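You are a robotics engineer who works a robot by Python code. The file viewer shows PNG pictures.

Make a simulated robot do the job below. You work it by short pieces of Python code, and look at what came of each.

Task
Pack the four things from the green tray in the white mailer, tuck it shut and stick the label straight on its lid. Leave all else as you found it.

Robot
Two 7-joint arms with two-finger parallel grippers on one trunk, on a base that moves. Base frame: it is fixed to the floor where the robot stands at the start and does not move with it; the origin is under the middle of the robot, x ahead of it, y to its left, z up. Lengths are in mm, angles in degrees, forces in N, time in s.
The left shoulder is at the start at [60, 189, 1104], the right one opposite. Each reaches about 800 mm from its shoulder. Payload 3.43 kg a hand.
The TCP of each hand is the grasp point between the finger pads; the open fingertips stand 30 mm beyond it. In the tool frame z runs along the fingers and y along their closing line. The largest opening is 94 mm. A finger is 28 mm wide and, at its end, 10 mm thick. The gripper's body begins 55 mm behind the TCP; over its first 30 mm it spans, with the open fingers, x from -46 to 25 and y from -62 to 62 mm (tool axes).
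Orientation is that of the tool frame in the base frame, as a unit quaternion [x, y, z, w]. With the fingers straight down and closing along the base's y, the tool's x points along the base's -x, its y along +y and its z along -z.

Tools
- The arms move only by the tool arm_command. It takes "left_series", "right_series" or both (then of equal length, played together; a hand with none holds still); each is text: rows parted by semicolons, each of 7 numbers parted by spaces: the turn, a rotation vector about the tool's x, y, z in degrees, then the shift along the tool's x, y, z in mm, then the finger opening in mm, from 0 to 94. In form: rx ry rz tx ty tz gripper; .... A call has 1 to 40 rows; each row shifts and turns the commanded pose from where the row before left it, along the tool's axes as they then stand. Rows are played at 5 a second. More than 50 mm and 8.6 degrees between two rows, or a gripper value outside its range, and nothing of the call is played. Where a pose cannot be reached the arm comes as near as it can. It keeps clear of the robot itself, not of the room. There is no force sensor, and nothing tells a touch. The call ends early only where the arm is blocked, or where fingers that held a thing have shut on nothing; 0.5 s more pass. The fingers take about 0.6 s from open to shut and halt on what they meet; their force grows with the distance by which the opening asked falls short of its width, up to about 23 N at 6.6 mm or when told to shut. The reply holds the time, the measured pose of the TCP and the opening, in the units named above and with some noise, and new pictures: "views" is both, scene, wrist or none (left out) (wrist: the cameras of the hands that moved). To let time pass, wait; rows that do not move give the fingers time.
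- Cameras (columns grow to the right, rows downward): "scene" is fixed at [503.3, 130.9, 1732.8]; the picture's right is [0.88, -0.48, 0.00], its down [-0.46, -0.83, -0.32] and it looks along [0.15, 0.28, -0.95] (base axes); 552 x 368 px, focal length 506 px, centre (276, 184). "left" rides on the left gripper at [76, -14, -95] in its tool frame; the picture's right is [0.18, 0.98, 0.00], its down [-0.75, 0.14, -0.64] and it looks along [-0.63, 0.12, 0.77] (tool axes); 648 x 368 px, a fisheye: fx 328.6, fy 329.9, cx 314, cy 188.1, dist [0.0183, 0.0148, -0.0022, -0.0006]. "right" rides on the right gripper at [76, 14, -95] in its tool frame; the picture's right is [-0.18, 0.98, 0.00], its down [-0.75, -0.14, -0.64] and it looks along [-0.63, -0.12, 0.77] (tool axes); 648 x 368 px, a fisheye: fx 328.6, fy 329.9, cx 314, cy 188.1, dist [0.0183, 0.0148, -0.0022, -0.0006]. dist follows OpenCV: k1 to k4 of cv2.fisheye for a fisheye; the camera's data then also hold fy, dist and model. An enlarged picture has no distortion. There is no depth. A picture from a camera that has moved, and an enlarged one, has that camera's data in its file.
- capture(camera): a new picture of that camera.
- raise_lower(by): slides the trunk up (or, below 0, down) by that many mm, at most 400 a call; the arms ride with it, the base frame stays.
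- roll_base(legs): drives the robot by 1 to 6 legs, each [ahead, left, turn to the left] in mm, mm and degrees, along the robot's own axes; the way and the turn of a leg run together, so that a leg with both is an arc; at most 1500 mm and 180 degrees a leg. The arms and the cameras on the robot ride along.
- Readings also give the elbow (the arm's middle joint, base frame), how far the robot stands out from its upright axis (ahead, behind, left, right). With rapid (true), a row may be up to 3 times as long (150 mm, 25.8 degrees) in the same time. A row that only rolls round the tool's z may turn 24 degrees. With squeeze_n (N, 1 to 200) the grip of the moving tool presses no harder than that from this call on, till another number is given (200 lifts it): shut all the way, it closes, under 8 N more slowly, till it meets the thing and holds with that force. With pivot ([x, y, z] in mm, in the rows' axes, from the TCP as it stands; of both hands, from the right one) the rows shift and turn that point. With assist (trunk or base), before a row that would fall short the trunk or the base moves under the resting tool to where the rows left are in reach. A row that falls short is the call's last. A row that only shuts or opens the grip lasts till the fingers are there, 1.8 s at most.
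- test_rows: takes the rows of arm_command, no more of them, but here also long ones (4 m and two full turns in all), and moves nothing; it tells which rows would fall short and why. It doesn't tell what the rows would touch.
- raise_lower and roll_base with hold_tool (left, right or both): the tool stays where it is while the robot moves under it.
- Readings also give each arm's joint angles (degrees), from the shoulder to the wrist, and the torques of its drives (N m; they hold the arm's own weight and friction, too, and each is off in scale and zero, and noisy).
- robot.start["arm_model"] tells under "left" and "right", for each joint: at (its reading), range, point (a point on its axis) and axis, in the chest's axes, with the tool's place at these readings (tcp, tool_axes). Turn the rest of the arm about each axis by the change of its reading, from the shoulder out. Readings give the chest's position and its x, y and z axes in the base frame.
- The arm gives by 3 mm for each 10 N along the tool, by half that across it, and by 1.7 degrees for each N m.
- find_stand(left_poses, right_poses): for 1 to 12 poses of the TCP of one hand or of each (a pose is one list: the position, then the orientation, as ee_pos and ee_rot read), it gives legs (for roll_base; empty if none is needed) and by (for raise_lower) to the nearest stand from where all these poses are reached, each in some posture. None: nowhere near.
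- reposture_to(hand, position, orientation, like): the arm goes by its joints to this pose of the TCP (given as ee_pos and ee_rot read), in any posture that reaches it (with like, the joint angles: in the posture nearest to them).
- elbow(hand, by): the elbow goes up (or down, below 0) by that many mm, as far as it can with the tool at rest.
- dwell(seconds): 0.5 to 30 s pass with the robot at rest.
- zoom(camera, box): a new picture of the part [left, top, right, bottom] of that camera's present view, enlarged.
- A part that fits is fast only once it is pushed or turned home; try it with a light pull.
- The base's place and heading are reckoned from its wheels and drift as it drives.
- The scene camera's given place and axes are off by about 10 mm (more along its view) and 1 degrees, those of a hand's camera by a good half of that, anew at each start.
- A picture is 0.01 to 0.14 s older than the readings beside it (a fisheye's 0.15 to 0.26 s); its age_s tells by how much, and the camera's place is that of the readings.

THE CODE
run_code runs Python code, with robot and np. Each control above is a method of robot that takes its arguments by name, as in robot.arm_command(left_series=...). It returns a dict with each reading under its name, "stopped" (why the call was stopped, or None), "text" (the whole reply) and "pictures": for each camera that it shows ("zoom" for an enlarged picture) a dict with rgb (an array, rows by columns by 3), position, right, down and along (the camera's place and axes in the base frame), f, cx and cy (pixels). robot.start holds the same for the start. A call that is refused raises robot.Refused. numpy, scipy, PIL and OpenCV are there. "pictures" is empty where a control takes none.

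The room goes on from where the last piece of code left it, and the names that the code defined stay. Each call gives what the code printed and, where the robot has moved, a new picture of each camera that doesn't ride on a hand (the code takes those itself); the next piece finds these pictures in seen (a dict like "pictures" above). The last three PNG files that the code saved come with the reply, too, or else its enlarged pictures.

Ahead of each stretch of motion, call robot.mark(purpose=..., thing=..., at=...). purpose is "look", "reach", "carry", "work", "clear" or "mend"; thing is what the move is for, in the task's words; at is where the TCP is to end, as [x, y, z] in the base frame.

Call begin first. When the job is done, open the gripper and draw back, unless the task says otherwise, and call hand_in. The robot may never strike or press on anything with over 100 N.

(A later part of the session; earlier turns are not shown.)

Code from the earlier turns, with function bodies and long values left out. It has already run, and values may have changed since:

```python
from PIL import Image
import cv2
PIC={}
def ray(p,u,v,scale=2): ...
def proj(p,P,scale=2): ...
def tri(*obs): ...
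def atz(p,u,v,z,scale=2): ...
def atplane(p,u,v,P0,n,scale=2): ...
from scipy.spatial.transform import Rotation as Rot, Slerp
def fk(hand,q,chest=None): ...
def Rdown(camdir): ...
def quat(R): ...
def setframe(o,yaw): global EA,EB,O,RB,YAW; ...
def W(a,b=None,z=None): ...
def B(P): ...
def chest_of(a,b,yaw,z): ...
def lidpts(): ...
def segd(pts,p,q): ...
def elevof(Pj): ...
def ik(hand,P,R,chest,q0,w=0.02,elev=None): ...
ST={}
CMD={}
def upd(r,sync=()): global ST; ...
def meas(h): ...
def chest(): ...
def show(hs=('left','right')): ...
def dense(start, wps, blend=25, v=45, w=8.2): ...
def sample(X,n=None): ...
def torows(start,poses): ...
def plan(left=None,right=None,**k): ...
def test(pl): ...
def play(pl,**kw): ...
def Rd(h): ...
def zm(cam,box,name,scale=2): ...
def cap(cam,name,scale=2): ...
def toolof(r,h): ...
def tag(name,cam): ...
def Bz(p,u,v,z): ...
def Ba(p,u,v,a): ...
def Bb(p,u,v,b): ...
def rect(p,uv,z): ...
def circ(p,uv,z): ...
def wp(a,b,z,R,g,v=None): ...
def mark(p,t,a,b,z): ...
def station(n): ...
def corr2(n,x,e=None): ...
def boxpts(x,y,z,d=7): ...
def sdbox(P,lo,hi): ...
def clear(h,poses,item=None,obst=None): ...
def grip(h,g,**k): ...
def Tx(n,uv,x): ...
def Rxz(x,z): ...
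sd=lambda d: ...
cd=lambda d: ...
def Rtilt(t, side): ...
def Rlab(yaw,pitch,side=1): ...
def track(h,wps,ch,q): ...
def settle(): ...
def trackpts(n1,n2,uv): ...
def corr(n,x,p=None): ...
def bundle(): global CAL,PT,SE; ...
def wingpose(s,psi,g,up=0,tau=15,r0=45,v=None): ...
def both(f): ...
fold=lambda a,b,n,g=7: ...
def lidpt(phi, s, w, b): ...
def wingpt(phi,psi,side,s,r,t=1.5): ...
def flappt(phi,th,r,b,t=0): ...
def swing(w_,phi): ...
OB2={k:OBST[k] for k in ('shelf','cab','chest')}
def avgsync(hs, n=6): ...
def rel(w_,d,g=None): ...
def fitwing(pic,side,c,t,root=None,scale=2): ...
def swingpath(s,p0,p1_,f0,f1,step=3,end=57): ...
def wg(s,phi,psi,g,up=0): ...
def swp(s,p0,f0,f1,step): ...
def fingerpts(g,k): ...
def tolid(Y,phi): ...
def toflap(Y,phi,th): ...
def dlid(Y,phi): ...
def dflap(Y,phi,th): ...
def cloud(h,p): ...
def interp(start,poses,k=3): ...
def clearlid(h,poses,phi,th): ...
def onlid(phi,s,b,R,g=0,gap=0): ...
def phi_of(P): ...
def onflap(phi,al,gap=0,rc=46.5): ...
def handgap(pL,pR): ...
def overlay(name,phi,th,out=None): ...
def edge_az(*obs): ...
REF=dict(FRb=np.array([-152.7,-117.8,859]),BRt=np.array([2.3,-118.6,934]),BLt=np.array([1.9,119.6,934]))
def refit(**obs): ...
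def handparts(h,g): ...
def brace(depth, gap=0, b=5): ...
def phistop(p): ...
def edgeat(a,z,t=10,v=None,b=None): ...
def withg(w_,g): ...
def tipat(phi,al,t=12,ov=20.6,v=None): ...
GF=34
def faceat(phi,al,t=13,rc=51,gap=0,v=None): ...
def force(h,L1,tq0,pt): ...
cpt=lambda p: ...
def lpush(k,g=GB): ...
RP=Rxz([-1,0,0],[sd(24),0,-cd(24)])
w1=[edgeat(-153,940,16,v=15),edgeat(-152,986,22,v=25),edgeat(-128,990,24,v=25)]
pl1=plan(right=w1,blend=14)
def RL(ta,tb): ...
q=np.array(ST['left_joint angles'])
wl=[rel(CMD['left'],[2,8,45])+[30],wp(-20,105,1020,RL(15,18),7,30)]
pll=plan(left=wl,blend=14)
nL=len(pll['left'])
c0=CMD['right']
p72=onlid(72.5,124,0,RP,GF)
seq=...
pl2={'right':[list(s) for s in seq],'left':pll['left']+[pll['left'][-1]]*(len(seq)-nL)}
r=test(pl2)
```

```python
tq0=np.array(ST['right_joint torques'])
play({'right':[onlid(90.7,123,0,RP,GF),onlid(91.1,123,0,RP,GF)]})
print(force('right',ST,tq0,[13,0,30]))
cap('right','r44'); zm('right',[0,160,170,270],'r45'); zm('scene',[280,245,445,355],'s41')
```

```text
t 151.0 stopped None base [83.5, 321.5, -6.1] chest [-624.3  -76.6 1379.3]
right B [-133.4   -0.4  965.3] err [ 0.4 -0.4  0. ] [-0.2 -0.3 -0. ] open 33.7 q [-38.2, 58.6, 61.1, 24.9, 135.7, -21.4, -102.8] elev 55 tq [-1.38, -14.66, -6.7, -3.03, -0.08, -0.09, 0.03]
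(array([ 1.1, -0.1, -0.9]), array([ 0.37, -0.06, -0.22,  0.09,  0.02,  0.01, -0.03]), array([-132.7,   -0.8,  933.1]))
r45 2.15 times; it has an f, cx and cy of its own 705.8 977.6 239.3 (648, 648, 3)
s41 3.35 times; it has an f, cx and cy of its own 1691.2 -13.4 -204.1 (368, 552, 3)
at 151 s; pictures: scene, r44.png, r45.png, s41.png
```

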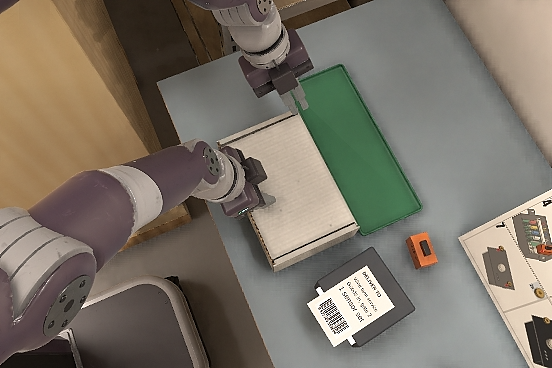

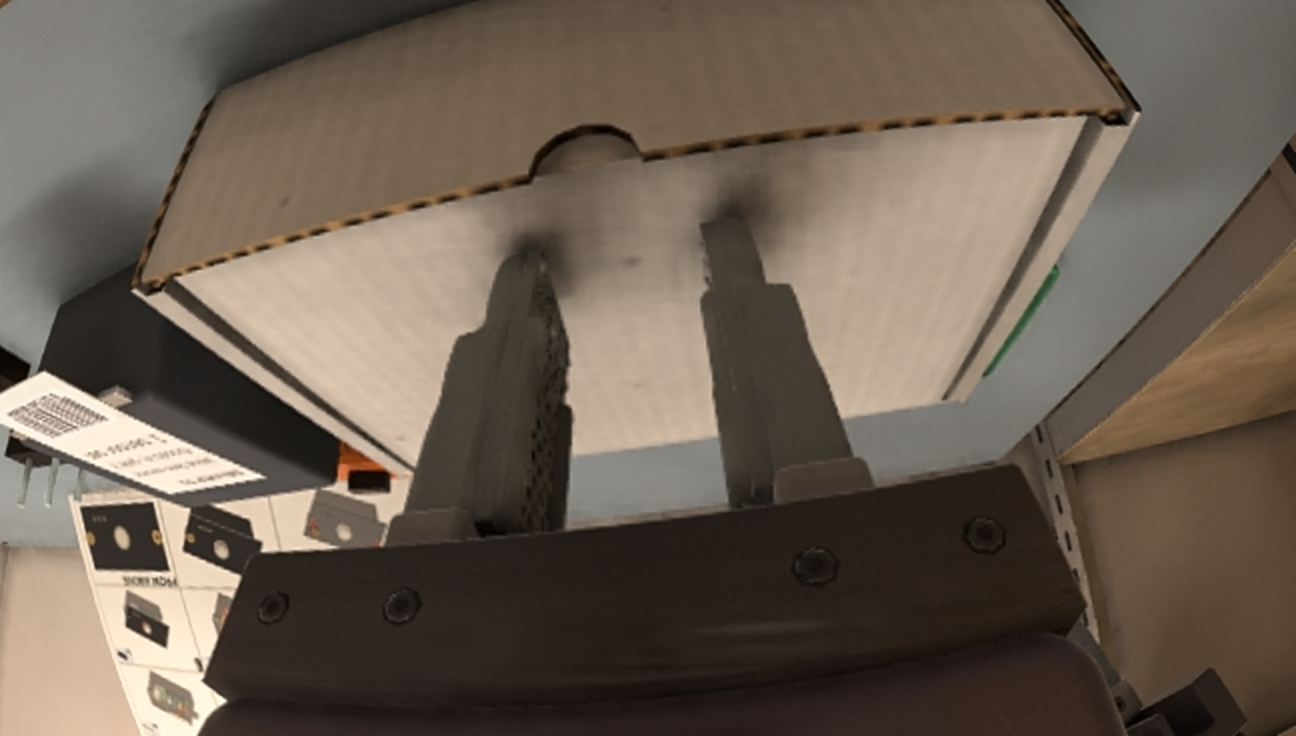

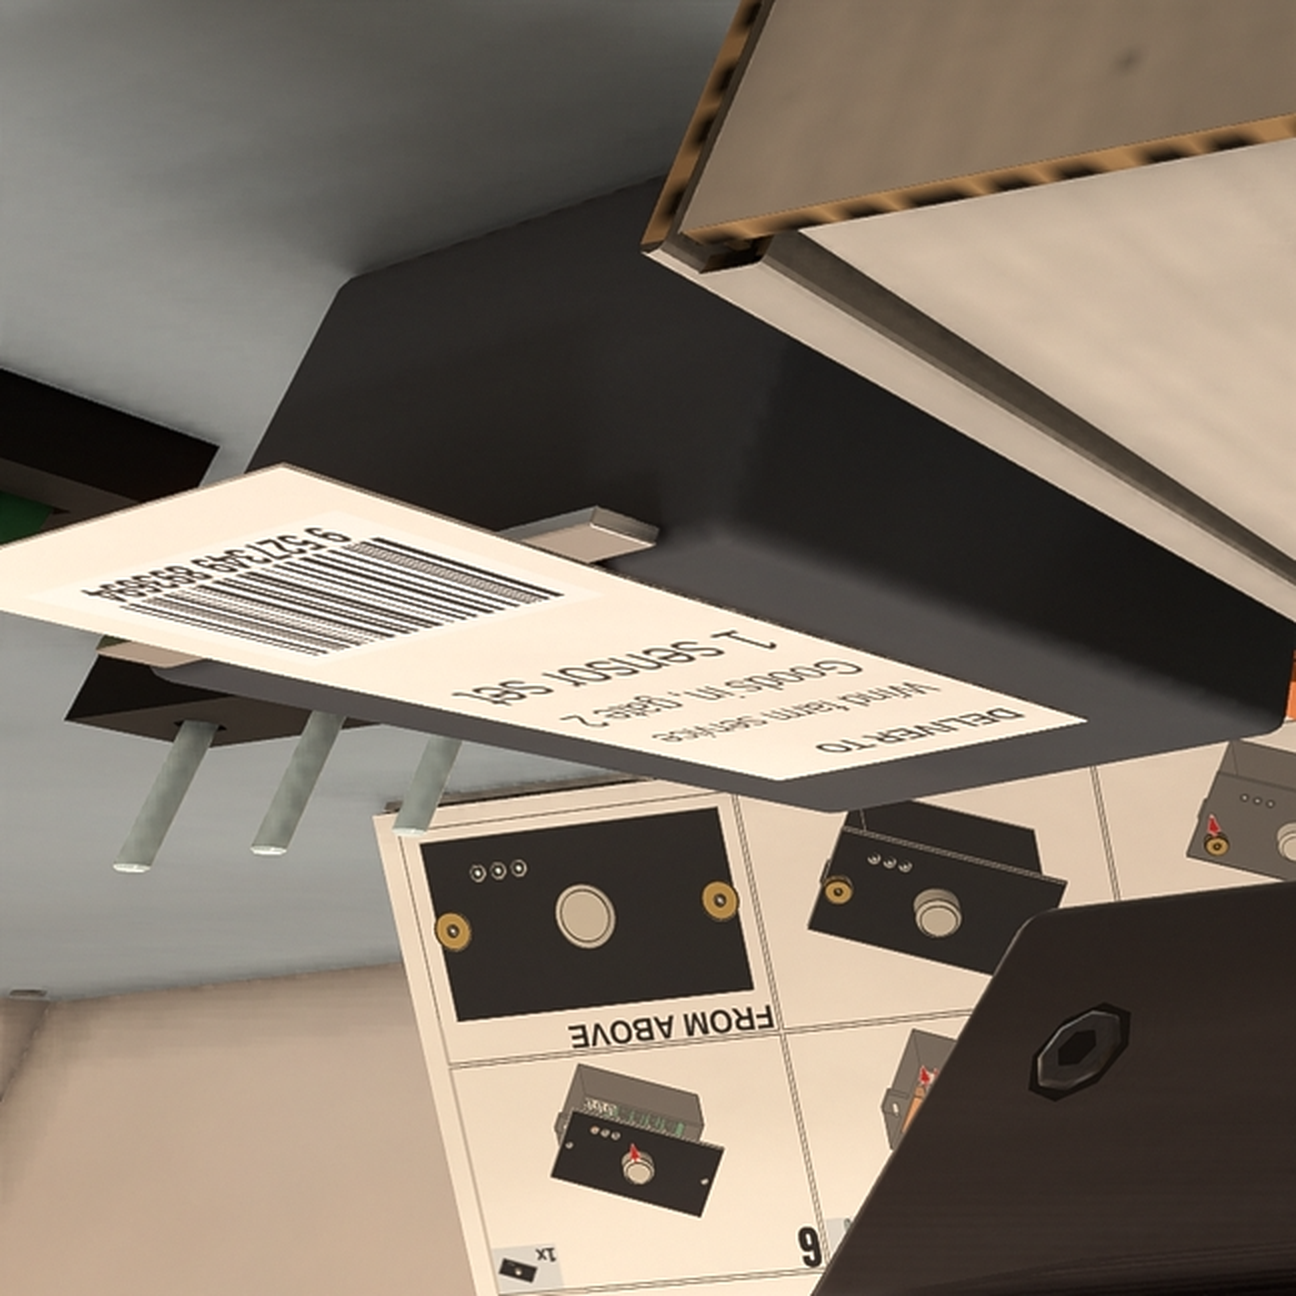

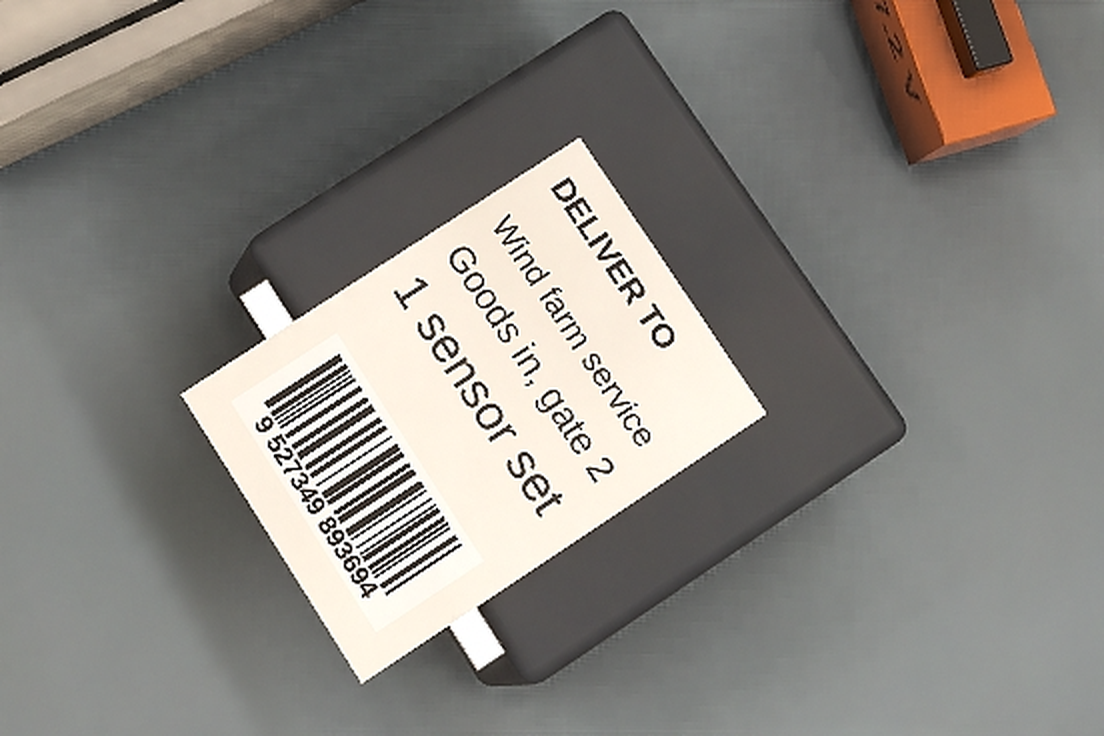

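```python
LB={}
for k,obs in {'NL':[('s41',180,394),('r45',281,467),('r42',134,293)],'NR':[('s41',362,684),('r42',50,337)],'FL':[('s41',580,138),('r45',1087,720),('r42',316,409)],'FR':[('s41',767,412),('r45',780,781),('r42',216,431)],
              'barL':[('s41',240,298),('r45',591,526)],'barL2':[('s41',268,280),('r45',656,542)],'barR':[('s41',478,671),('r45',98,651)]}.items():
    P,res=tri(*obs); LB[k]=B(P); print(k,B(P),res)
c=rect('s41',[(180,394),(580,138),(767,412),(362,684)],932)
print('box corners',Bz('s40',528,640,934),Bz('s40',860,489,934),Bz('s40',307,160,934),{k:v for k,v in REF.items()})
print('r44 box',B(tri(('s40',528,640),('r45',641,250))[0]),B(tri(('s40',307,160),('r44',1141,111))[0]))
def track(h,poses,q=None):
    q=np.array(ST[h+'_joint angles']) if q is None else q
    for p in poses:
        q,e=ik(h,p[0],p[1],chest(),q); print(B(p[0]),q.round(),round(e,1),'elbow',B(fk(h,q,chest())[2][3]).round())
    return q
for side in (1,-1):
    w=[rel(CMD['right'],[-15,-10,25])+[25],wp(-200,-245,935,Rlab(7.8,0,side),30)]
    pl=plan(right=w,blend=14); test(pl); clear('right',pl['right'],obst=OB2); track('right',pl['right'])
```

```text
NL [-128.7 -194.9  934.4] [1.2, 1.6, 2.4]
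NR [-117.7 -269.9  934.6] [1.8, 1.8]
FL [ -17.  -180.1  935.6] [0.3, 2.4, 2.6]
FR [  -6.8 -255.1  935.6] [0.5, 2.1, 2.2]
barL [-107.1 -180.7  932.7] [0.3, 0.3]
barL2 [ -99.4 -179.8  931.9] [0.0, 0.0]
barR [ -93.2 -278.8  932. ] [0.3, 0.3]
centre [ -67.7 -225.1  932. ] e1 114.3 @7.9 e2 76.0 @-81.9 [[-129.7, -195.2], [-16.5, -179.8], [-5.7, -254.7], [-119.0, -270.8]]
box corners [-152.9 -118.8  934. ] [   1.8 -117.3  934. ] [-156.4  118.   934. ] {'FRb': array([-152.7, -117.8,  859. ]), 'BRt': array([   2.3, -118.6,  934. ]), 'BLt': array([  1.9, 119.6, 934. ]), 'FRt': array([-152.9, -118.7,  932.3]), 'FLt': array([-152.9,  119.3,  932.3])}
r44 box [-153.3 -119.2  934.1] [-155.   117.   931.7]
15 rows: every row is in reach
clear {'shelf': (np.float64(270.3), 'body', 0), 'cab': (np.float64(258.4), 'body', 0), 'chest': (np.float64(88.0), 'wrist', 8), 'wallL': (np.float64(86.2), 'f+', 0), 'wallR': (np.float64(0.6), 'f-', 7), 'front': (np.float64(2.4), 'f-', 7), 'table': (np.float64(47.5), 'f-', 14), 'disp': (np.float64(48.0), 'f-', 8), 'label': (np.float64(30.9), 'f-', 10), 'tray': (np.float64(144.8), 'f+', 0), 'back': (np.float64(110.8), 'f-', 0)}
[-141.6   -5.2  978.2] [ -38.   53.   65.   27.  135.  -21. -102.] 0.0 elbow [-369. -116. 1369.]
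[-150.3  -16.8  988.7] [-37.  46.  75.  25. 131. -18. -97.] 0.0 elbow [-382. -129. 1380.]
[-154.2  -34.8  984.5] [-35.  41.  93.  11. 124. -13. -87.] 0.0 elbow [-406. -158. 1364.]
[-158.1  -52.8  980.2] [-32.  38.  95.  18.  60. -10. -19.] 0.1 elbow [-406. -168. 1370.]
[-162.1  -70.8  976. ] [-29.  37.  95.  26.  19. -19.  25.] 0.0 elbow [-401. -177. 1373.]
[-166.   -88.9  971.7] [-26.  39.  95.  31.   7. -30.  40.] 0.0 elbow [-397. -186. 1368.]
[-169.9 -106.9  967.5] [-23.  42.  95.  33.   1. -41.  49.] 0.0 elbow [-393. -196. 1358.]
[-173.8 -124.9  963.3] [-20.  46.  95.  33.  -3. -50.  55.] 0.0 elbow [-391. -207. 1343.]
[-177.8 -142.9  959. ] [-16.  52.  95.  30.  -5. -59.  60.] 0.0 elbow [-392. -219. 1325.]
[-181.7 -160.9  954.8] [-13.  59.  94.  27.  -8. -67.  65.] 0.0 elbow [-395. -231. 1305.]
[-185.6 -179.   950.5] [ -9.  66.  93.  23.  -9. -74.  70.] 0.0 elbow [-399. -243. 1284.]
[-189.5 -197.   946.3] [ -6.  73.  90.  19. -10. -80.  75.] 0.0 elbow [-404. -253. 1263.]
[-193.5 -215.   942.1] [ -3.  81.  86.  16. -11. -86.  80.] 0.0 elbow [-411. -262. 1241.]
[-197.4 -233.   937.8] [ -0.  89.  82.  13. -10. -90.  86.] 0.0 elbow [-418. -269. 1220.]
[-200. -245.  935.] [  1.  94.  79.  11. -10. -93.  89.] 0.0 elbow [-423. -272. 1207.]
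16 rows: every row is in reach
clear {'shelf': (np.float64(270.3), 'body', 0), 'cab': (np.float64(258.4), 'body', 0), 'chest': (np.float64(85.5), 'wrist', 8), 'wallL': (np.float64(86.2), 'f+', 0), 'wallR': (np.float64(0.2), 'f+', 8), 'front': (np.float64(1.7), 'f+', 8), 'table': (np.float64(47.5), 'f+', 15), 'disp': (np.float64(51.5), 'f-', 8), 'label': (np.float64(35.0), 'f-', 10), 'tray': (np.float64(144.8), 'f-', 0), 'back': (np.float64(110.7), 'f+', 0)}
[-141.5   -5.2  978.2] [ -38.   53.   65.   27.  135.  -21. -102.] 0.0 elbow [-369. -116. 1369.]
[-150.2  -16.3  988.8] [-39.  47.  73.  26. 130. -21. -99.] 0.0 elbow [-381. -122. 1379.]
[-153.8  -33.   984.9] [-39.  46.  81.  19. 118. -25. -93.] 0.0 elbow [-396. -130. 1368.]
[-157.5  -49.7  980.9] [-40.  45.  88.  13. 108. -28. -89.] 0.0 elbow [-410. -138. 1356.]
[-161.1  -66.5  977. ] [-41.  46.  94.   8.  98. -31. -85.] 0.0 elbow [-422. -146. 1345.]
[-164.8  -83.2  973.1] [-41.  47.  95.  11.  84. -35. -77.] 0.0 elbow [-425. -148. 1342.]
[-168.4 -100.   969.1] [-41.  48.  95.  14.  73. -41. -71.] 0.0 elbow [-426. -149. 1336.]
[-172.1 -116.7  965.2] [-40.  51.  95.  16.  64. -47. -68.] 0.0 elbow [-426. -152. 1328.]
[-175.7 -133.4  961.2] [-39.  55.  95.  17.  56. -53. -67.] 0.0 elbow [-427. -157. 1316.]
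[-179.3 -150.2  957.3] [-37.  59.  95.  16.  49. -60. -67.] 0.0 elbow [-428. -166. 1302.]
[-183.  -166.9  953.4] [-34.  65.  95.  14.  42. -66. -69.] 0.0 elbow [-428. -177. 1286.]
[-186.6 -183.7  949.4] [-29.  71.  94.  12.  34. -73. -72.] 0.0 elbow [-429. -192. 1269.]
[-190.3 -200.4  945.5] [-23.  77.  91.  10.  25. -79. -75.] 0.0 elbow [-428. -209. 1251.]
[-193.9 -217.1  941.6] [-16.  84.  89.   8.  13. -84. -80.] 0.0 elbow [-429. -231. 1234.]
[-197.6 -233.9  937.6] [ -6.  91.  85.   5.   0. -89. -86.] 0.0 elbow [-432. -255. 1217.]
[-200. -245.  935.] [  1.  95.  82.   4. -10. -91. -90.] 0.0 elbow [-435. -272. 1206.]
at 151 s; pictures: scene
```

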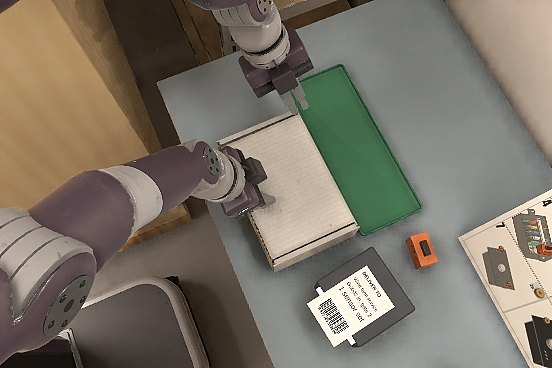

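```python
YL=7.9; EL=np.array([cd(YL),sd(YL),0]); NM=np.array([-124.0,-232.8,932.6])   # middle of the label's free edge
def atlab(ins,dz=0,pitch=0,g=30,v=None):
    R=Rlab(YL,pitch,-1); return wp(*(NM+EL*ins+[0,0,dz]-RB.T@R@np.array([0,0,30.])),R,g,v)
Rm=Rot.from_matrix(RP).as_matrix(); Rmid=Slerp([0,1],Rot.from_matrix([RP,Rlab(YL,0,-1)]))
w=[wp(-148,-8,992,Rmid(0.04).as_matrix(),32,25),wp(-195,-150,975,Rmid(0.6).as_matrix(),30),atlab(-28)]
pl=plan(right=w,blend=16); test(pl); clear('right',pl['right'],obst=OB2); q=track('right',pl['right'])
more=[atlab(19),atlab(0,20),wp(-140,-100,975,Rlab(3,4,-1),0),wp(-141,0,949,Rlab(0,7,-1),0)]
print(); track('right',more,q)
pl_all=plan(right=w+more,blend=4); test(pl_all)
print('shoulder',B(fk('right',q,chest())[2][0]),B(fk('right',q,chest())[2][1]),[B(p).round().tolist() for p in fk('right',q,chest())[2]])
for dz in (-60,-120,-180):
    ch=chest(); ch=(ch[0]+[0,0,dz],ch[1]); qq=q
    for p in [atlab(-28)]+more:
        qq,e=ik('right',p[0],p[1],ch,qq); print(dz,B(p[0]),qq.round(),round(e,1),'elbow',B(fk('right',qq,ch)[2][3]).round())
```

```text
16 rows: every row is in reach
clear {'shelf': (np.float64(269.3), 'body', 0), 'cab': (np.float64(256.5), 'wrist', 1), 'chest': (np.float64(64.6), 'wrist', 9), 'wallL': (np.float64(86.3), 'f+', 0), 'wallR': (np.float64(19.1), 'f+', 7), 'front': (np.float64(13.6), 'f+', 0), 'table': (np.float64(34.3), 'body', 15), 'disp': (np.float64(48.8), 'f+', 15), 'label': (np.float64(27.7), 'f+', 15), 'tray': (np.float64(144.3), 'f-', 0), 'back': (np.float64(110.2), 'f-', 0)}
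[-140.    -3.5  977. ] [ -39.   54.   65.   25.  133.  -22. -101.] 0.0 elbow [-371. -114. 1364.]
[-149.2  -12.2  991. ] [-40.  48.  73.  24. 126. -24. -97.] 0.0 elbow [-385. -119. 1375.]
[-155.2  -29.6  989.4] [-41.  45.  82.  18. 115. -27. -92.] 0.0 elbow [-401. -128. 1367.]
[-161.   -47.2  987.3] [-41.  44.  90.  13. 105. -30. -88.] 0.0 elbow [-415. -136. 1359.]
[-166.8  -64.9  985.2] [-42.  43.  95.  11.  95. -33. -83.] 0.0 elbow [-426. -144. 1353.]
[-172.7  -82.5  983.1] [-42.  43.  95.  17.  81. -38. -74.] 0.0 elbow [-427. -143. 1354.]
[-178.5 -100.1  981. ] [-42.  44.  95.  22.  70. -43. -68.] 0.0 elbow [-427. -143. 1351.]
[-184.3 -117.8  978.9] [-42.  46.  95.  25.  62. -50. -65.] 0.0 elbow [-427. -145. 1344.]
[-190.2 -135.4  976.7] [-41.  49.  95.  27.  55. -57. -63.] 0.0 elbow [-426. -149. 1334.]
[-194.3 -152.6  973.5] [-38.  54.  95.  27.  48. -64. -64.] 0.0 elbow [-425. -157. 1320.]
[-192.2 -168.4  966.4] [-35.  60.  94.  24.  41. -70. -67.] 0.0 elbow [-422. -170. 1300.]
[-189.9 -184.1  959.1] [-29.  68.  91.  21.  33. -76. -70.] 0.0 elbow [-418. -186. 1278.]
[-187.6 -199.9  951.7] [-23.  75.  88.  18.  23. -82. -75.] 0.0 elbow [-415. -206. 1257.]
[-185.2 -215.6  944.4] [-15.  83.  84.  15.  12. -86. -81.] 0.0 elbow [-414. -229. 1236.]
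[-182.9 -231.3  937. ] [ -6.  91.  79.  11.  -0. -89. -87.] 0.0 elbow [-416. -254. 1215.]
[-181.4 -240.8  932.6] [ -0.  95.  76.  10.  -8. -90. -90.] 0.0 elbow [-418. -269. 1203.]

[-134.9 -234.3  932.6] [ -2.  97.  68.   9.  -7. -84. -89.] 0.0 elbow [-403. -264. 1198.]
[-153.7 -236.9  952.6] [ -2.  88.  77.  12.  -7. -87. -90.] 0.0 elbow [-404. -266. 1221.]
[-140. -100.  975.] [-36.  80.  75.  16.  33. -78. -95.] 0.0 elbow [-410. -157. 1250.]
[-141.    0.  949.] [ -51.   95.   50.   13.   54.  -70. -107.] 0.0 elbow [-428. -100. 1213.]
22 rows: right hand would fall short: row 22 (row 22: the arm would meet the robot's body; short by 10.0 mm and 0.0 degrees; the last pose is in reach with the trunk moved by -100.0 mm; with assist the robot looks for a place from which the rows are in reach)
shoulder [-568.3 -267.8 1279.6] [-568.1 -267.8 1379.6] [[-568.0, -268.0, 1280.0], [-568.0, -268.0, 1380.0], [-410.0, -269.0, 1366.0], [-418.0, -269.0, 1203.0], [-384.0, -269.0, 1116.0], [-384.0, -269.0, 933.0], [-315.0, -259.0, 933.0]]
-60 [-181.4 -240.8  932.6] [ -0.  73.  92.  18.  -8. -93. -90.] 0.0 elbow [-407. -269. 1204.]
-60 [-134.9 -234.3  932.6] [ -2.  75.  85.  17.  -7. -86. -90.] 0.0 elbow [-392. -264. 1200.]
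-60 [-153.7 -236.9  952.6] [ -2.  66.  92.  20.  -7. -89. -90.] 0.0 elbow [-397. -266. 1222.]
-60 [-140. -100.  975.] [-36.  59.  88.  24.  33. -78. -95.] 0.0 elbow [-409. -156. 1250.]
-60 [-141.    0.  949.] [ -51.   74.   67.   19.   54.  -71. -106.] 0.0 elbow [-424.  -95. 1217.]
-120 [-181.4 -240.8  932.6] [ -0.  52.  95.  40.  -8. -97. -91.] 0.0 elbow [-386. -269. 1205.]
-120 [-134.9 -234.3  932.6] [ -2.  55.  89.  37.  -7. -90. -90.] 0.0 elbow [-371. -263. 1203.]
-120 [-153.7 -236.9  952.6] [ -2.  47.  94.  43.  -7. -93. -90.] 0.0 elbow [-378. -265. 1224.]
-120 [-140. -100.  975.] [-36.  41.  87.  45.  32. -80. -94.] 0.0 elbow [-398. -148. 1254.]
-120 [-141.    0.  949.] [ -51.   57.   71.   36.   53.  -73. -103.] 0.0 elbow [-416.  -85. 1223.]
-180 [-181.4 -240.8  932.6] [ -0.  35.  93.  62.  -8. -99. -91.] 0.0 elbow [-374. -269. 1205.]
-180 [-134.9 -234.3  932.6] [ -2.  38.  87.  57.  -7. -92. -90.] 0.0 elbow [-361. -263. 1204.]
-180 [-153.7 -236.9  952.6] [ -2.  30.  90.  64.  -7. -95. -91.] 0.0 elbow [-369. -265. 1225.]
-180 [-140. -100.  975.] [-36.  27.  82.  65.  32. -81. -93.] 0.0 elbow [-395. -147. 1255.]
-180 [-141.    0.  949.] [ -51.   43.   69.   53.   53.  -73. -103.] 0.0 elbow [-412.  -82. 1225.]
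at 151 s; pictures: scene
```

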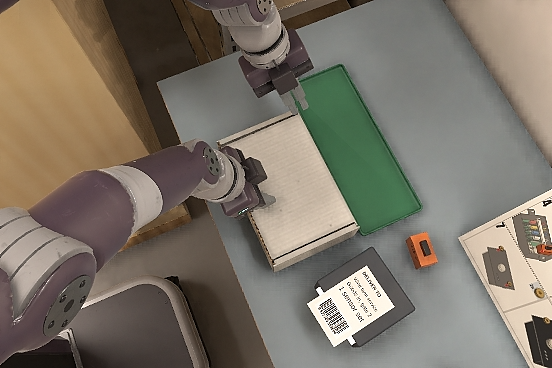

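```python
def labpose(N,yaw,pitch,ins,dy,g,v=None,off=0,back=0,dn=0):
    # label frame at the middle N of its free edge; hand turned dy about the label's normal, tips 'ins' mm over the label
    Lf=Rot.from_euler('z',yaw,degrees=True).as_matrix()@Rot.from_euler('y',pitch,degrees=True).as_matrix()
    z=Lf@[cd(dy),sd(dy),0]; x=Lf@[sd(dy),-cd(dy),0]
    return wp(*(np.array(N,float)+Lf@[ins,off,dn]-(30+back)*z),Rxz(x,z),g,v)
for dy in (0,6,10,14,18):
    Rg=labpose(NM,YL,0,18,dy,30)[1]; Rmid=Slerp([0,1],Rot.from_matrix([RP,Rg]))
    w=[wp(-148,-8,992,Rmid(0.04).as_matrix(),32,25),wp(-195,-150,975,Rmid(0.6).as_matrix(),30),labpose(NM,YL,0,18,dy,30,back=45),labpose(NM,YL,0,18,dy,30),labpose(NM+[-10,0,25],YL,0,18,dy,30),
       labpose([-130,0,965],0,7,18,dy,30),labpose([-130,0,948],0,7,18,dy,30),labpose([-130,0,948],0,7,18,dy,30,back=40)]
    print(dy,end=' '); pl=plan(right=w,blend=4); test(pl)
    print('  cam extent at the dispenser',cloud('right',w[3])['cam'].min(0).round(),cloud('right',w[3])['cam'].max(0).round(),'at pre',cloud('right',w[2])['cam'].min(0).round())
print(B(tri(('r41',79,431),('r42',54,340))[0]),tri(('r41',79,431),('r42',54,340))[1],B(tri(('r41',35,483),('r42',46,373))[0]),B(tri(('r41',8,486),('r42',14,384))[0]))
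print('rack base corner',Bz('r45',218,446,859),Bz('r45',0,370,859),Bz('r41',79,431,859),Bz('r41',0,367,859),'pin bar',Bz('r45',65,720,872),Bz('r45',100,655,859))
print([k for k in PIC])
```

```text
0 23 rows: right hand would fall short: row 22, 23 (row 22: the arm would meet the robot's body; short by 10.0 mm and 0.0 degrees; the last pose is in reach with the trunk moved by -100.0 mm; with assist the robot looks for a place from which the rows are in reach)
  cam extent at the dispenser [-265. -355.  903.] [-207. -280.  935.] at pre [-310. -362.  903.]
6 24 rows: every row is in reach
  cam extent at the dispenser [-259. -370.  903.] [-194. -294.  935.] at pre [-303. -381.  903.]
10 24 rows: every row is in reach
  cam extent at the dispenser [-254. -378.  903.] [-185. -303.  935.] at pre [-297. -392.  903.]
14 24 rows: every row is in reach
  cam extent at the dispenser [-248. -386.  903.] [-175. -312.  935.] at pre [-290. -403.  903.]
18 24 rows: every row is in reach
  cam extent at the dispenser [-241. -394.  903.] [-165. -321.  935.] at pre [-282. -413.  903.]
[  50.9 -559.4  785.7] [10.9, 10.9] [ -51.2 -390.   900.2] [ -21.2 -489.7  880.1]
rack base corner [ -43.8 -371.8  859. ] [ -75.7 -372.2  859. ] [ -46.6 -376.   859. ] [-116.7 -374.8  859. ] pin bar [  42.6 -542.7  872. ] [  33.3 -524.2  859. ]
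['s1', 's2', 's3', 's4', 's5', 's6', 'r1', 'l1', 'l2', 's0', 'g1', 'g2', 'l3', 'r2', 'l4', 'r4', 'l5', 'r5', 'r6', 'l6', 'g3', 'l7', 'l8', 'l9', 'r7', 'r8', 'l10', 'g4', 'l11', 'l12', 'l13', 'l14', 'l15', 'l16', 'l17', 'l18', 'l19', 's7', 'l20', 'l21', 'l22', 'r9', 'l23', 'l24', 'l25', 'l26', 's8', 'l27', 's9', 's10', 'r10', 'l28', 'r11', 'l29', 'r12', 'l30', 'r13', 's11', 'l31', 'r14', 'l32', 'l33', 'r15', 'l34', 'r16', 'l35', 'r17', 's12', 'l36', 'r18', 'l37', 'r19', 'sc', 'l38', 'r20', 'l39', 'r21', 'l40', 'r22', 's13', 's14', 's15', 'l41', 's16', 'l42', 'r23', 'l43', 'r24', 's17', 's18', 's19', 'l44', 'r25', 's20', 'r26', 's21', 'l45', 'r27', 'l46', 's22', 'r28', 's23', 's24', 'l47', 'r29', 'r30', 's25', 's26', 'r31', 's27', 'l48', 'r32', 's28', 'r33', 's29', 'r34', 's30', 'r35', 's31', 'r36', 's32', 'r37', 'r38', 's33', 'r39', 's34', 'l49', 'l50', 's35', 'r40', 's36', 's37', 'r41', 'l51', 's38', 'r42', 's39', 'r43', 'l52', 's40', 'r44', 'r45', 's41']
at 151 s; pictures: scene
```

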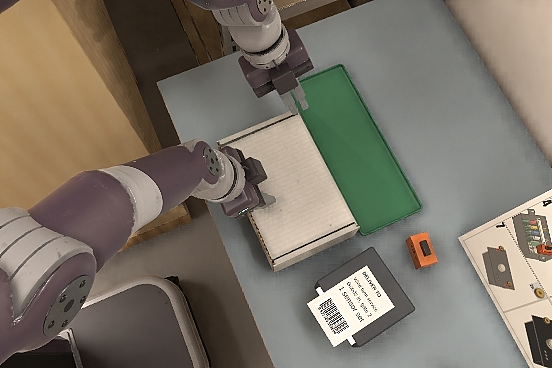

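```python
Pk=W(-150,-410,880); L=[]
for k,p in PIC.items():
    try:
        uv=proj(p,Pk)[0]; H,Wd=p['rgb'].shape[:2]; d=(Pk-p['position'])@p['along']
        if d>0 and 0<uv[0]<2*Wd and 0<uv[1]<2*H: L.append((k,uv.round().tolist(),round(float(np.linalg.norm(Pk-p['position'])))))
    except Exception as e: pass
print(L)
```

```text
[('r2', [517.0, 619.0], 389), ('l4', [115.0, 157.0], 760), ('r4', [545.0, 250.0], 607), ('l7', [1214.0, 304.0], 742), ('l9', [1134.0, 1110.0], 742), ('l26', [1157.0, 628.0], 571), ('r10', [667.0, 219.0], 463), ('l28', [436.0, 485.0], 747), ('l31', [24.0, 297.0], 649), ('r15', [63.0, 223.0], 442), ('r16', [64.0, 222.0], 442), ('r18', [66.0, 221.0], 443), ('r19', [68.0, 223.0], 443), ('l41', [195.0, 369.0], 604), ('l42', [192.0, 381.0], 598), ('r23', [39.0, 234.0], 511), ('l43', [193.0, 383.0], 598), ('l44', [294.0, 709.0], 534), ('l46', [294.0, 709.0], 534), ('l47', [295.0, 709.0], 534), ('l48', [295.0, 710.0], 535), ('r34', [33.0, 305.0], 509), ('l49', [291.0, 730.0], 530), ('l52', [381.0, 544.0], 656)]
at 151 s; pictures: none, as the robot has not moved
```

```python
for k in ('r2','r4','r10'):
    Image.fromarray(cv2.resize(PIC[k]['rgb'],None,fx=2,fy=2,interpolation=cv2.INTER_CUBIC)).save('old_'+k+'.png')
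```

```text
at 151 s; pictures: old_r2.png, old_r4.png, old_r10.png
```

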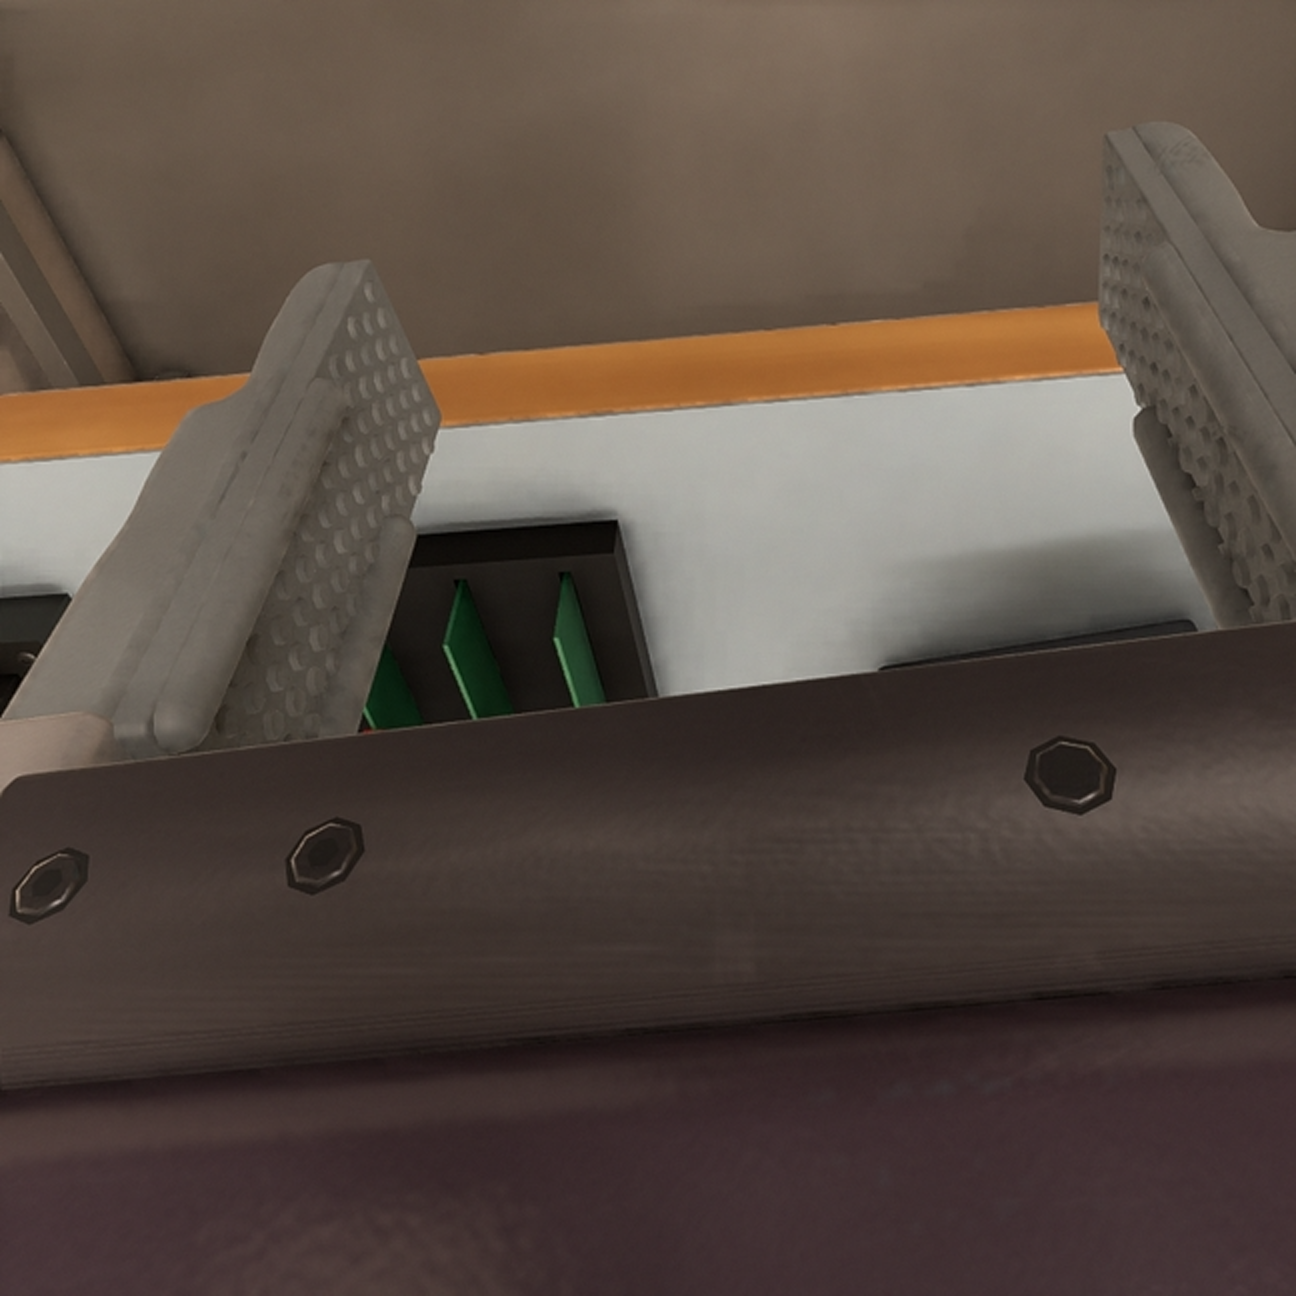

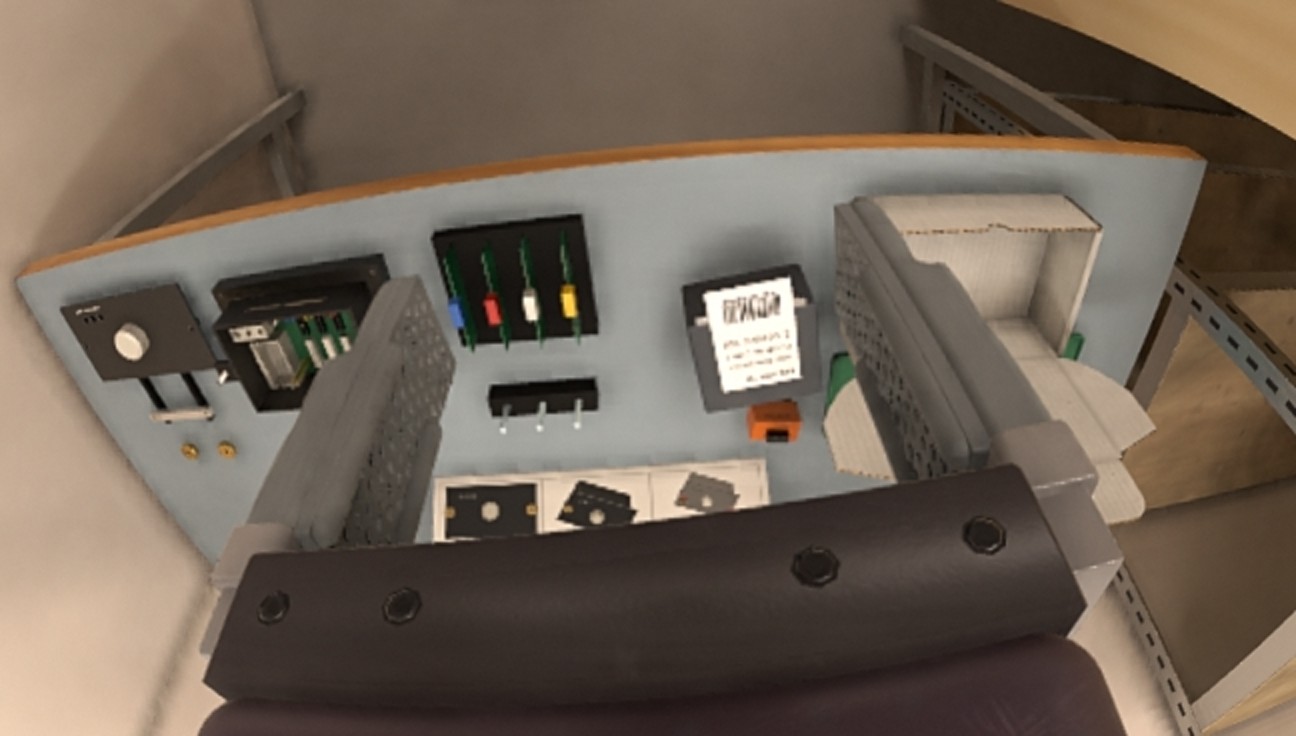

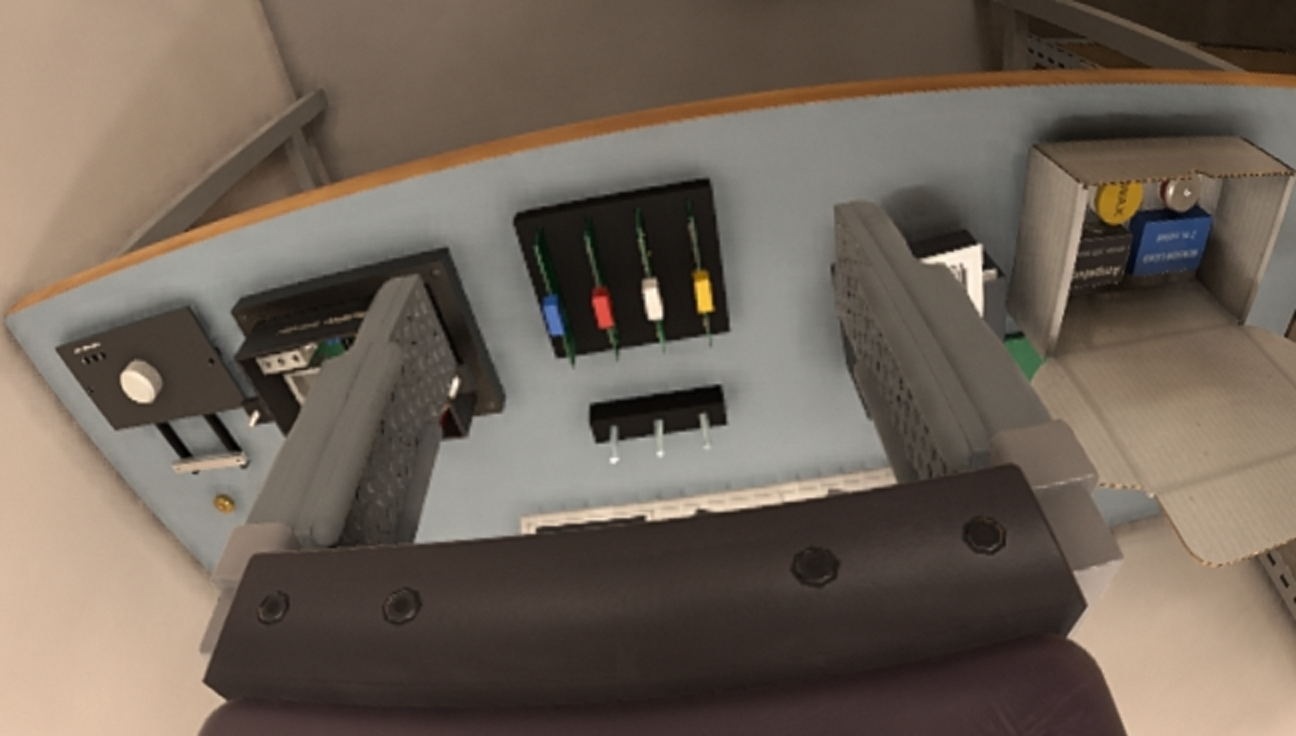

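```python
print('rack',Bz('r10',709,179,859),Bz('r10',729,331,871),B(tri(('r10',689,212),('r4',564,245))[0]),B(tri(('r10',703,284),('r4',569,296))[0]))
OB2['rack']=([-176,-520,859],[-40,-370,873]); OB2['boards']=([-165,-520,859],[-40,-385,925]); OB2['lid']=([-150,-110,900],[3,110,935]); OB2['disp']=([-103,-294,859],[27,-157,932])
DY=8; Rg=labpose(NM,YL,0,18,DY,30)[1]; Rmid=Slerp([0,1],Rot.from_matrix([RP,Rg]))
w=[wp(-143,-6,994,Rmid(0.04).as_matrix(),34,25),wp(-195,-150,978,Rmid(0.6).as_matrix(),30),labpose(NM,YL,0,18,DY,26,back=38)]
pl=plan(right=w,blend=16); r=test(pl); clear('right',pl['right'],obst=OB2)
if 'every row' in r['text']:
    mark('reach','label',*B(labpose(NM,YL,0,18,DY,26)[0]))
    play(pl); settle(); show(('right',))
    cap('right','r46'); cap('left','l53'); zm('scene',[190,100,460,368],'s42')
```

```text
rack [-165.6 -376.   859. ] [ -38.9 -377.1  871. ] [-146.4 -394.   867.8] [-107.6 -392.8  900.3]
16 rows: every row is in reach
clear {'shelf': (np.float64(269.1), 'body', 0), 'cab': (np.float64(256.4), 'wrist', 1), 'chest': (np.float64(62.8), 'wrist', 9), 'wallL': (np.float64(85.8), 'f+', 0), 'wallR': (np.float64(19.7), 'f+', 7), 'front': (np.float64(14.4), 'f+', 0), 'table': (np.float64(28.4), 'body', 15), 'disp': (np.float64(35.9), 'f+', 15), 'label': (np.float64(17.3), 'f+', 15), 'tray': (np.float64(144.2), 'f-', 0), 'back': (np.float64(109.8), 'f-', 0), 'rack': (np.float64(57.9), 'cam', 15), 'boards': (np.float64(62.1), 'cam', 15), 'lid': (np.float64(0.5), 'f+', 0)}
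t 155.3 stopped None base [83.5, 321.4, -6.2] chest [-624.5  -78.5 1379.2]
right B [-169.3 -249.4  935.2] err [ 2.3 -0.5  2.6] [-0.3 -0.1 -0.1] open 27.7 q [9.7, 94.6, 67.8, 18.2, -26.4, -90.7, -90.4] elev 91 tq [-1.4, -11.58, -2.11, -1.64, 0.05, -1.19, 0.06]
t 155.8 stopped None base [83.5, 321.4, -6.1] chest [-624.5  -78.5 1379.2]
right B [-169.4 -249.5  935.1] err [ 2.2 -0.5  2.5] [-0.3 -0.1 -0.1] open 27.7 q [9.7, 94.6, 67.8, 18.2, -26.4, -90.7, -90.4] elev 91 tq [-1.1, -11.25, -2.17, -1.87, 0.02, -1.2, 0.07]
s42 1.37 times; it has an f, cx and cy of its own 694.2 208.7 115.3 (368, 552, 3)
at 156 s; pictures: scene, r46.png, l53.png, s42.png
```

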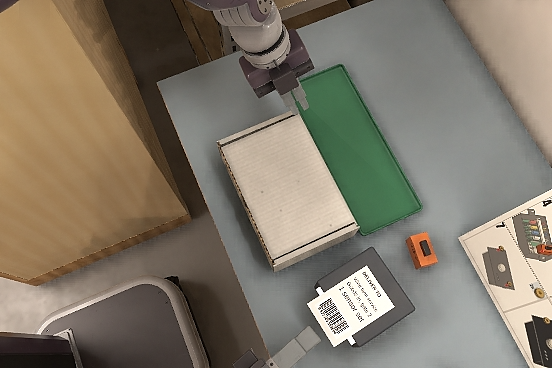

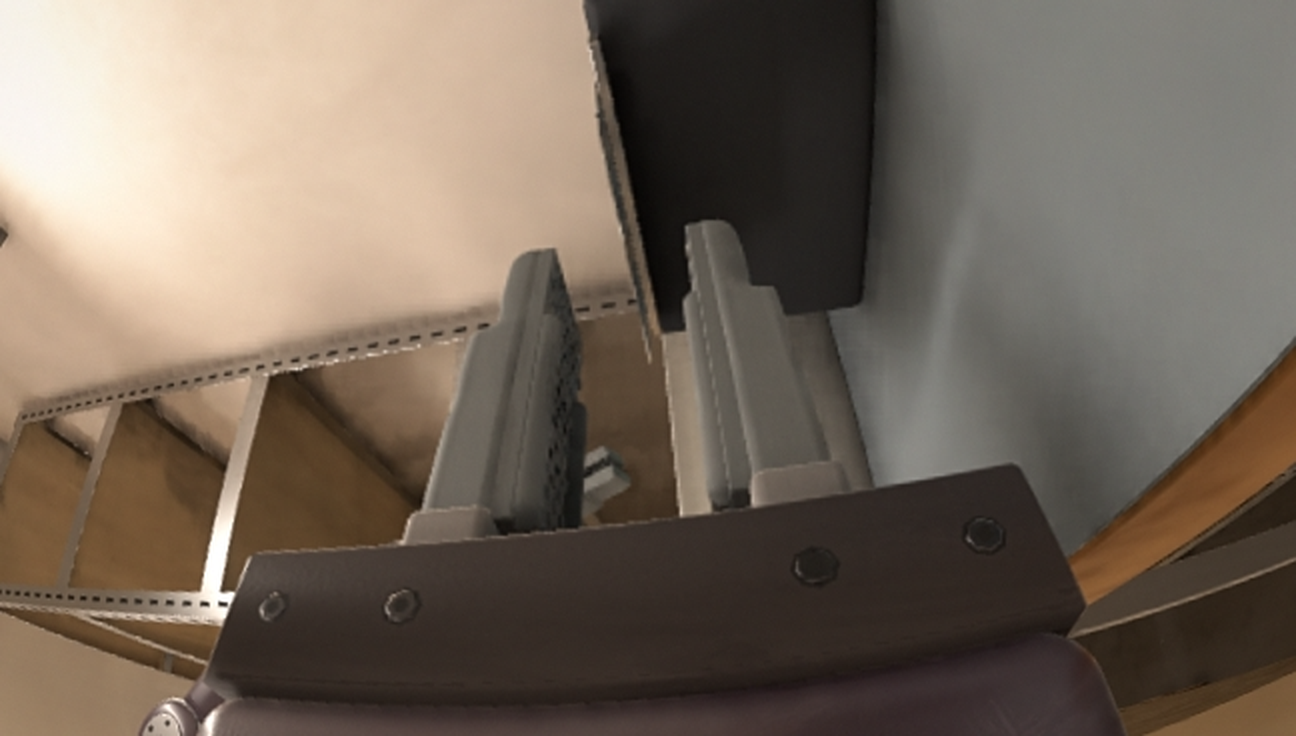

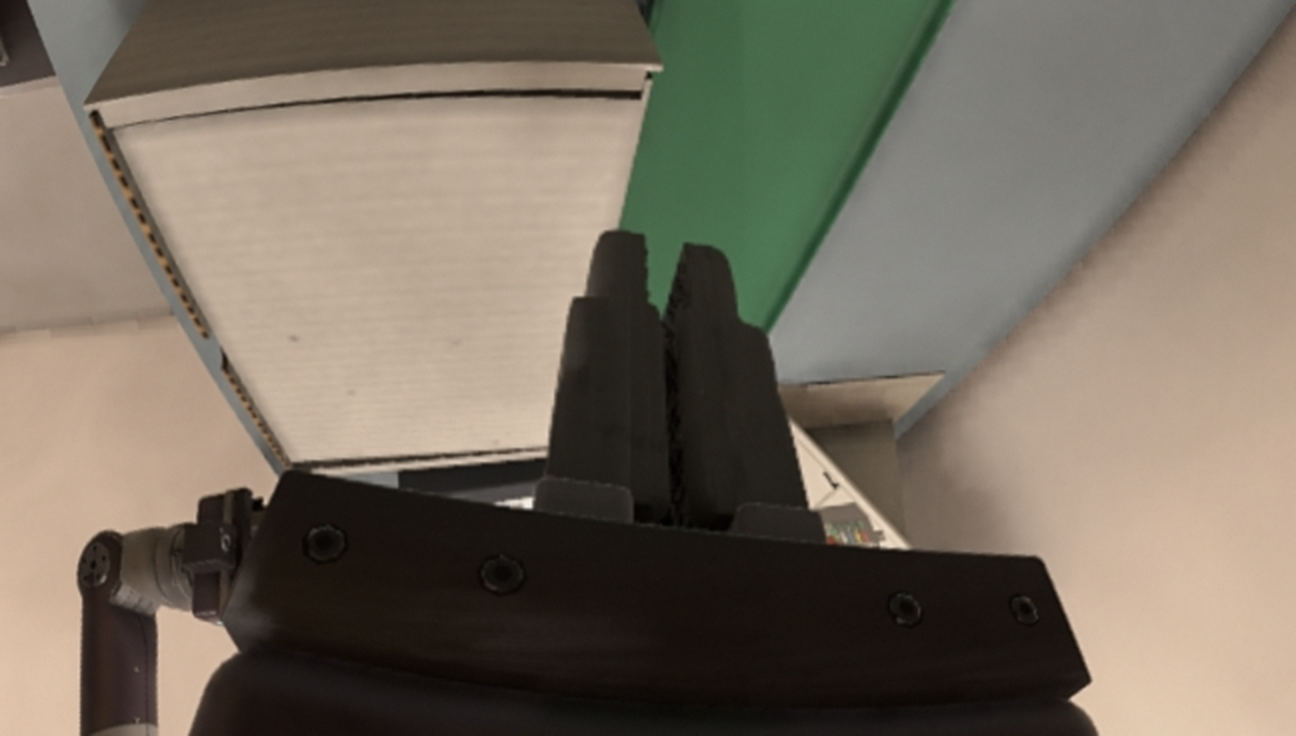

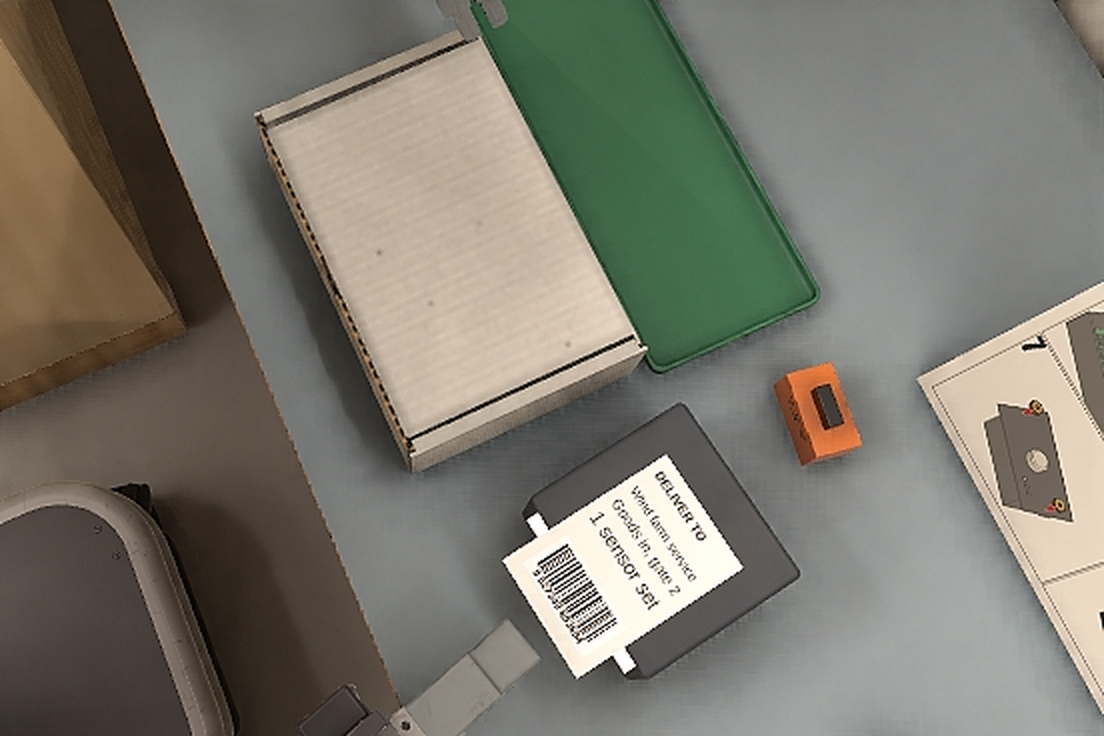

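```python
zm('right',[240,0,400,200],'r47'); zm('scene',[278,278,413,368],'s43')
```

```text
r47 2.87 times; it has an f, cx and cy of its own 941.8 303.5 612.9 (648, 648, 3)
s43 4.09 times; it has an f, cx and cy of its own 2067.1 -8.2 -384.4 (368, 552, 3)
at 156 s; pictures: r47.png, s43.png
```

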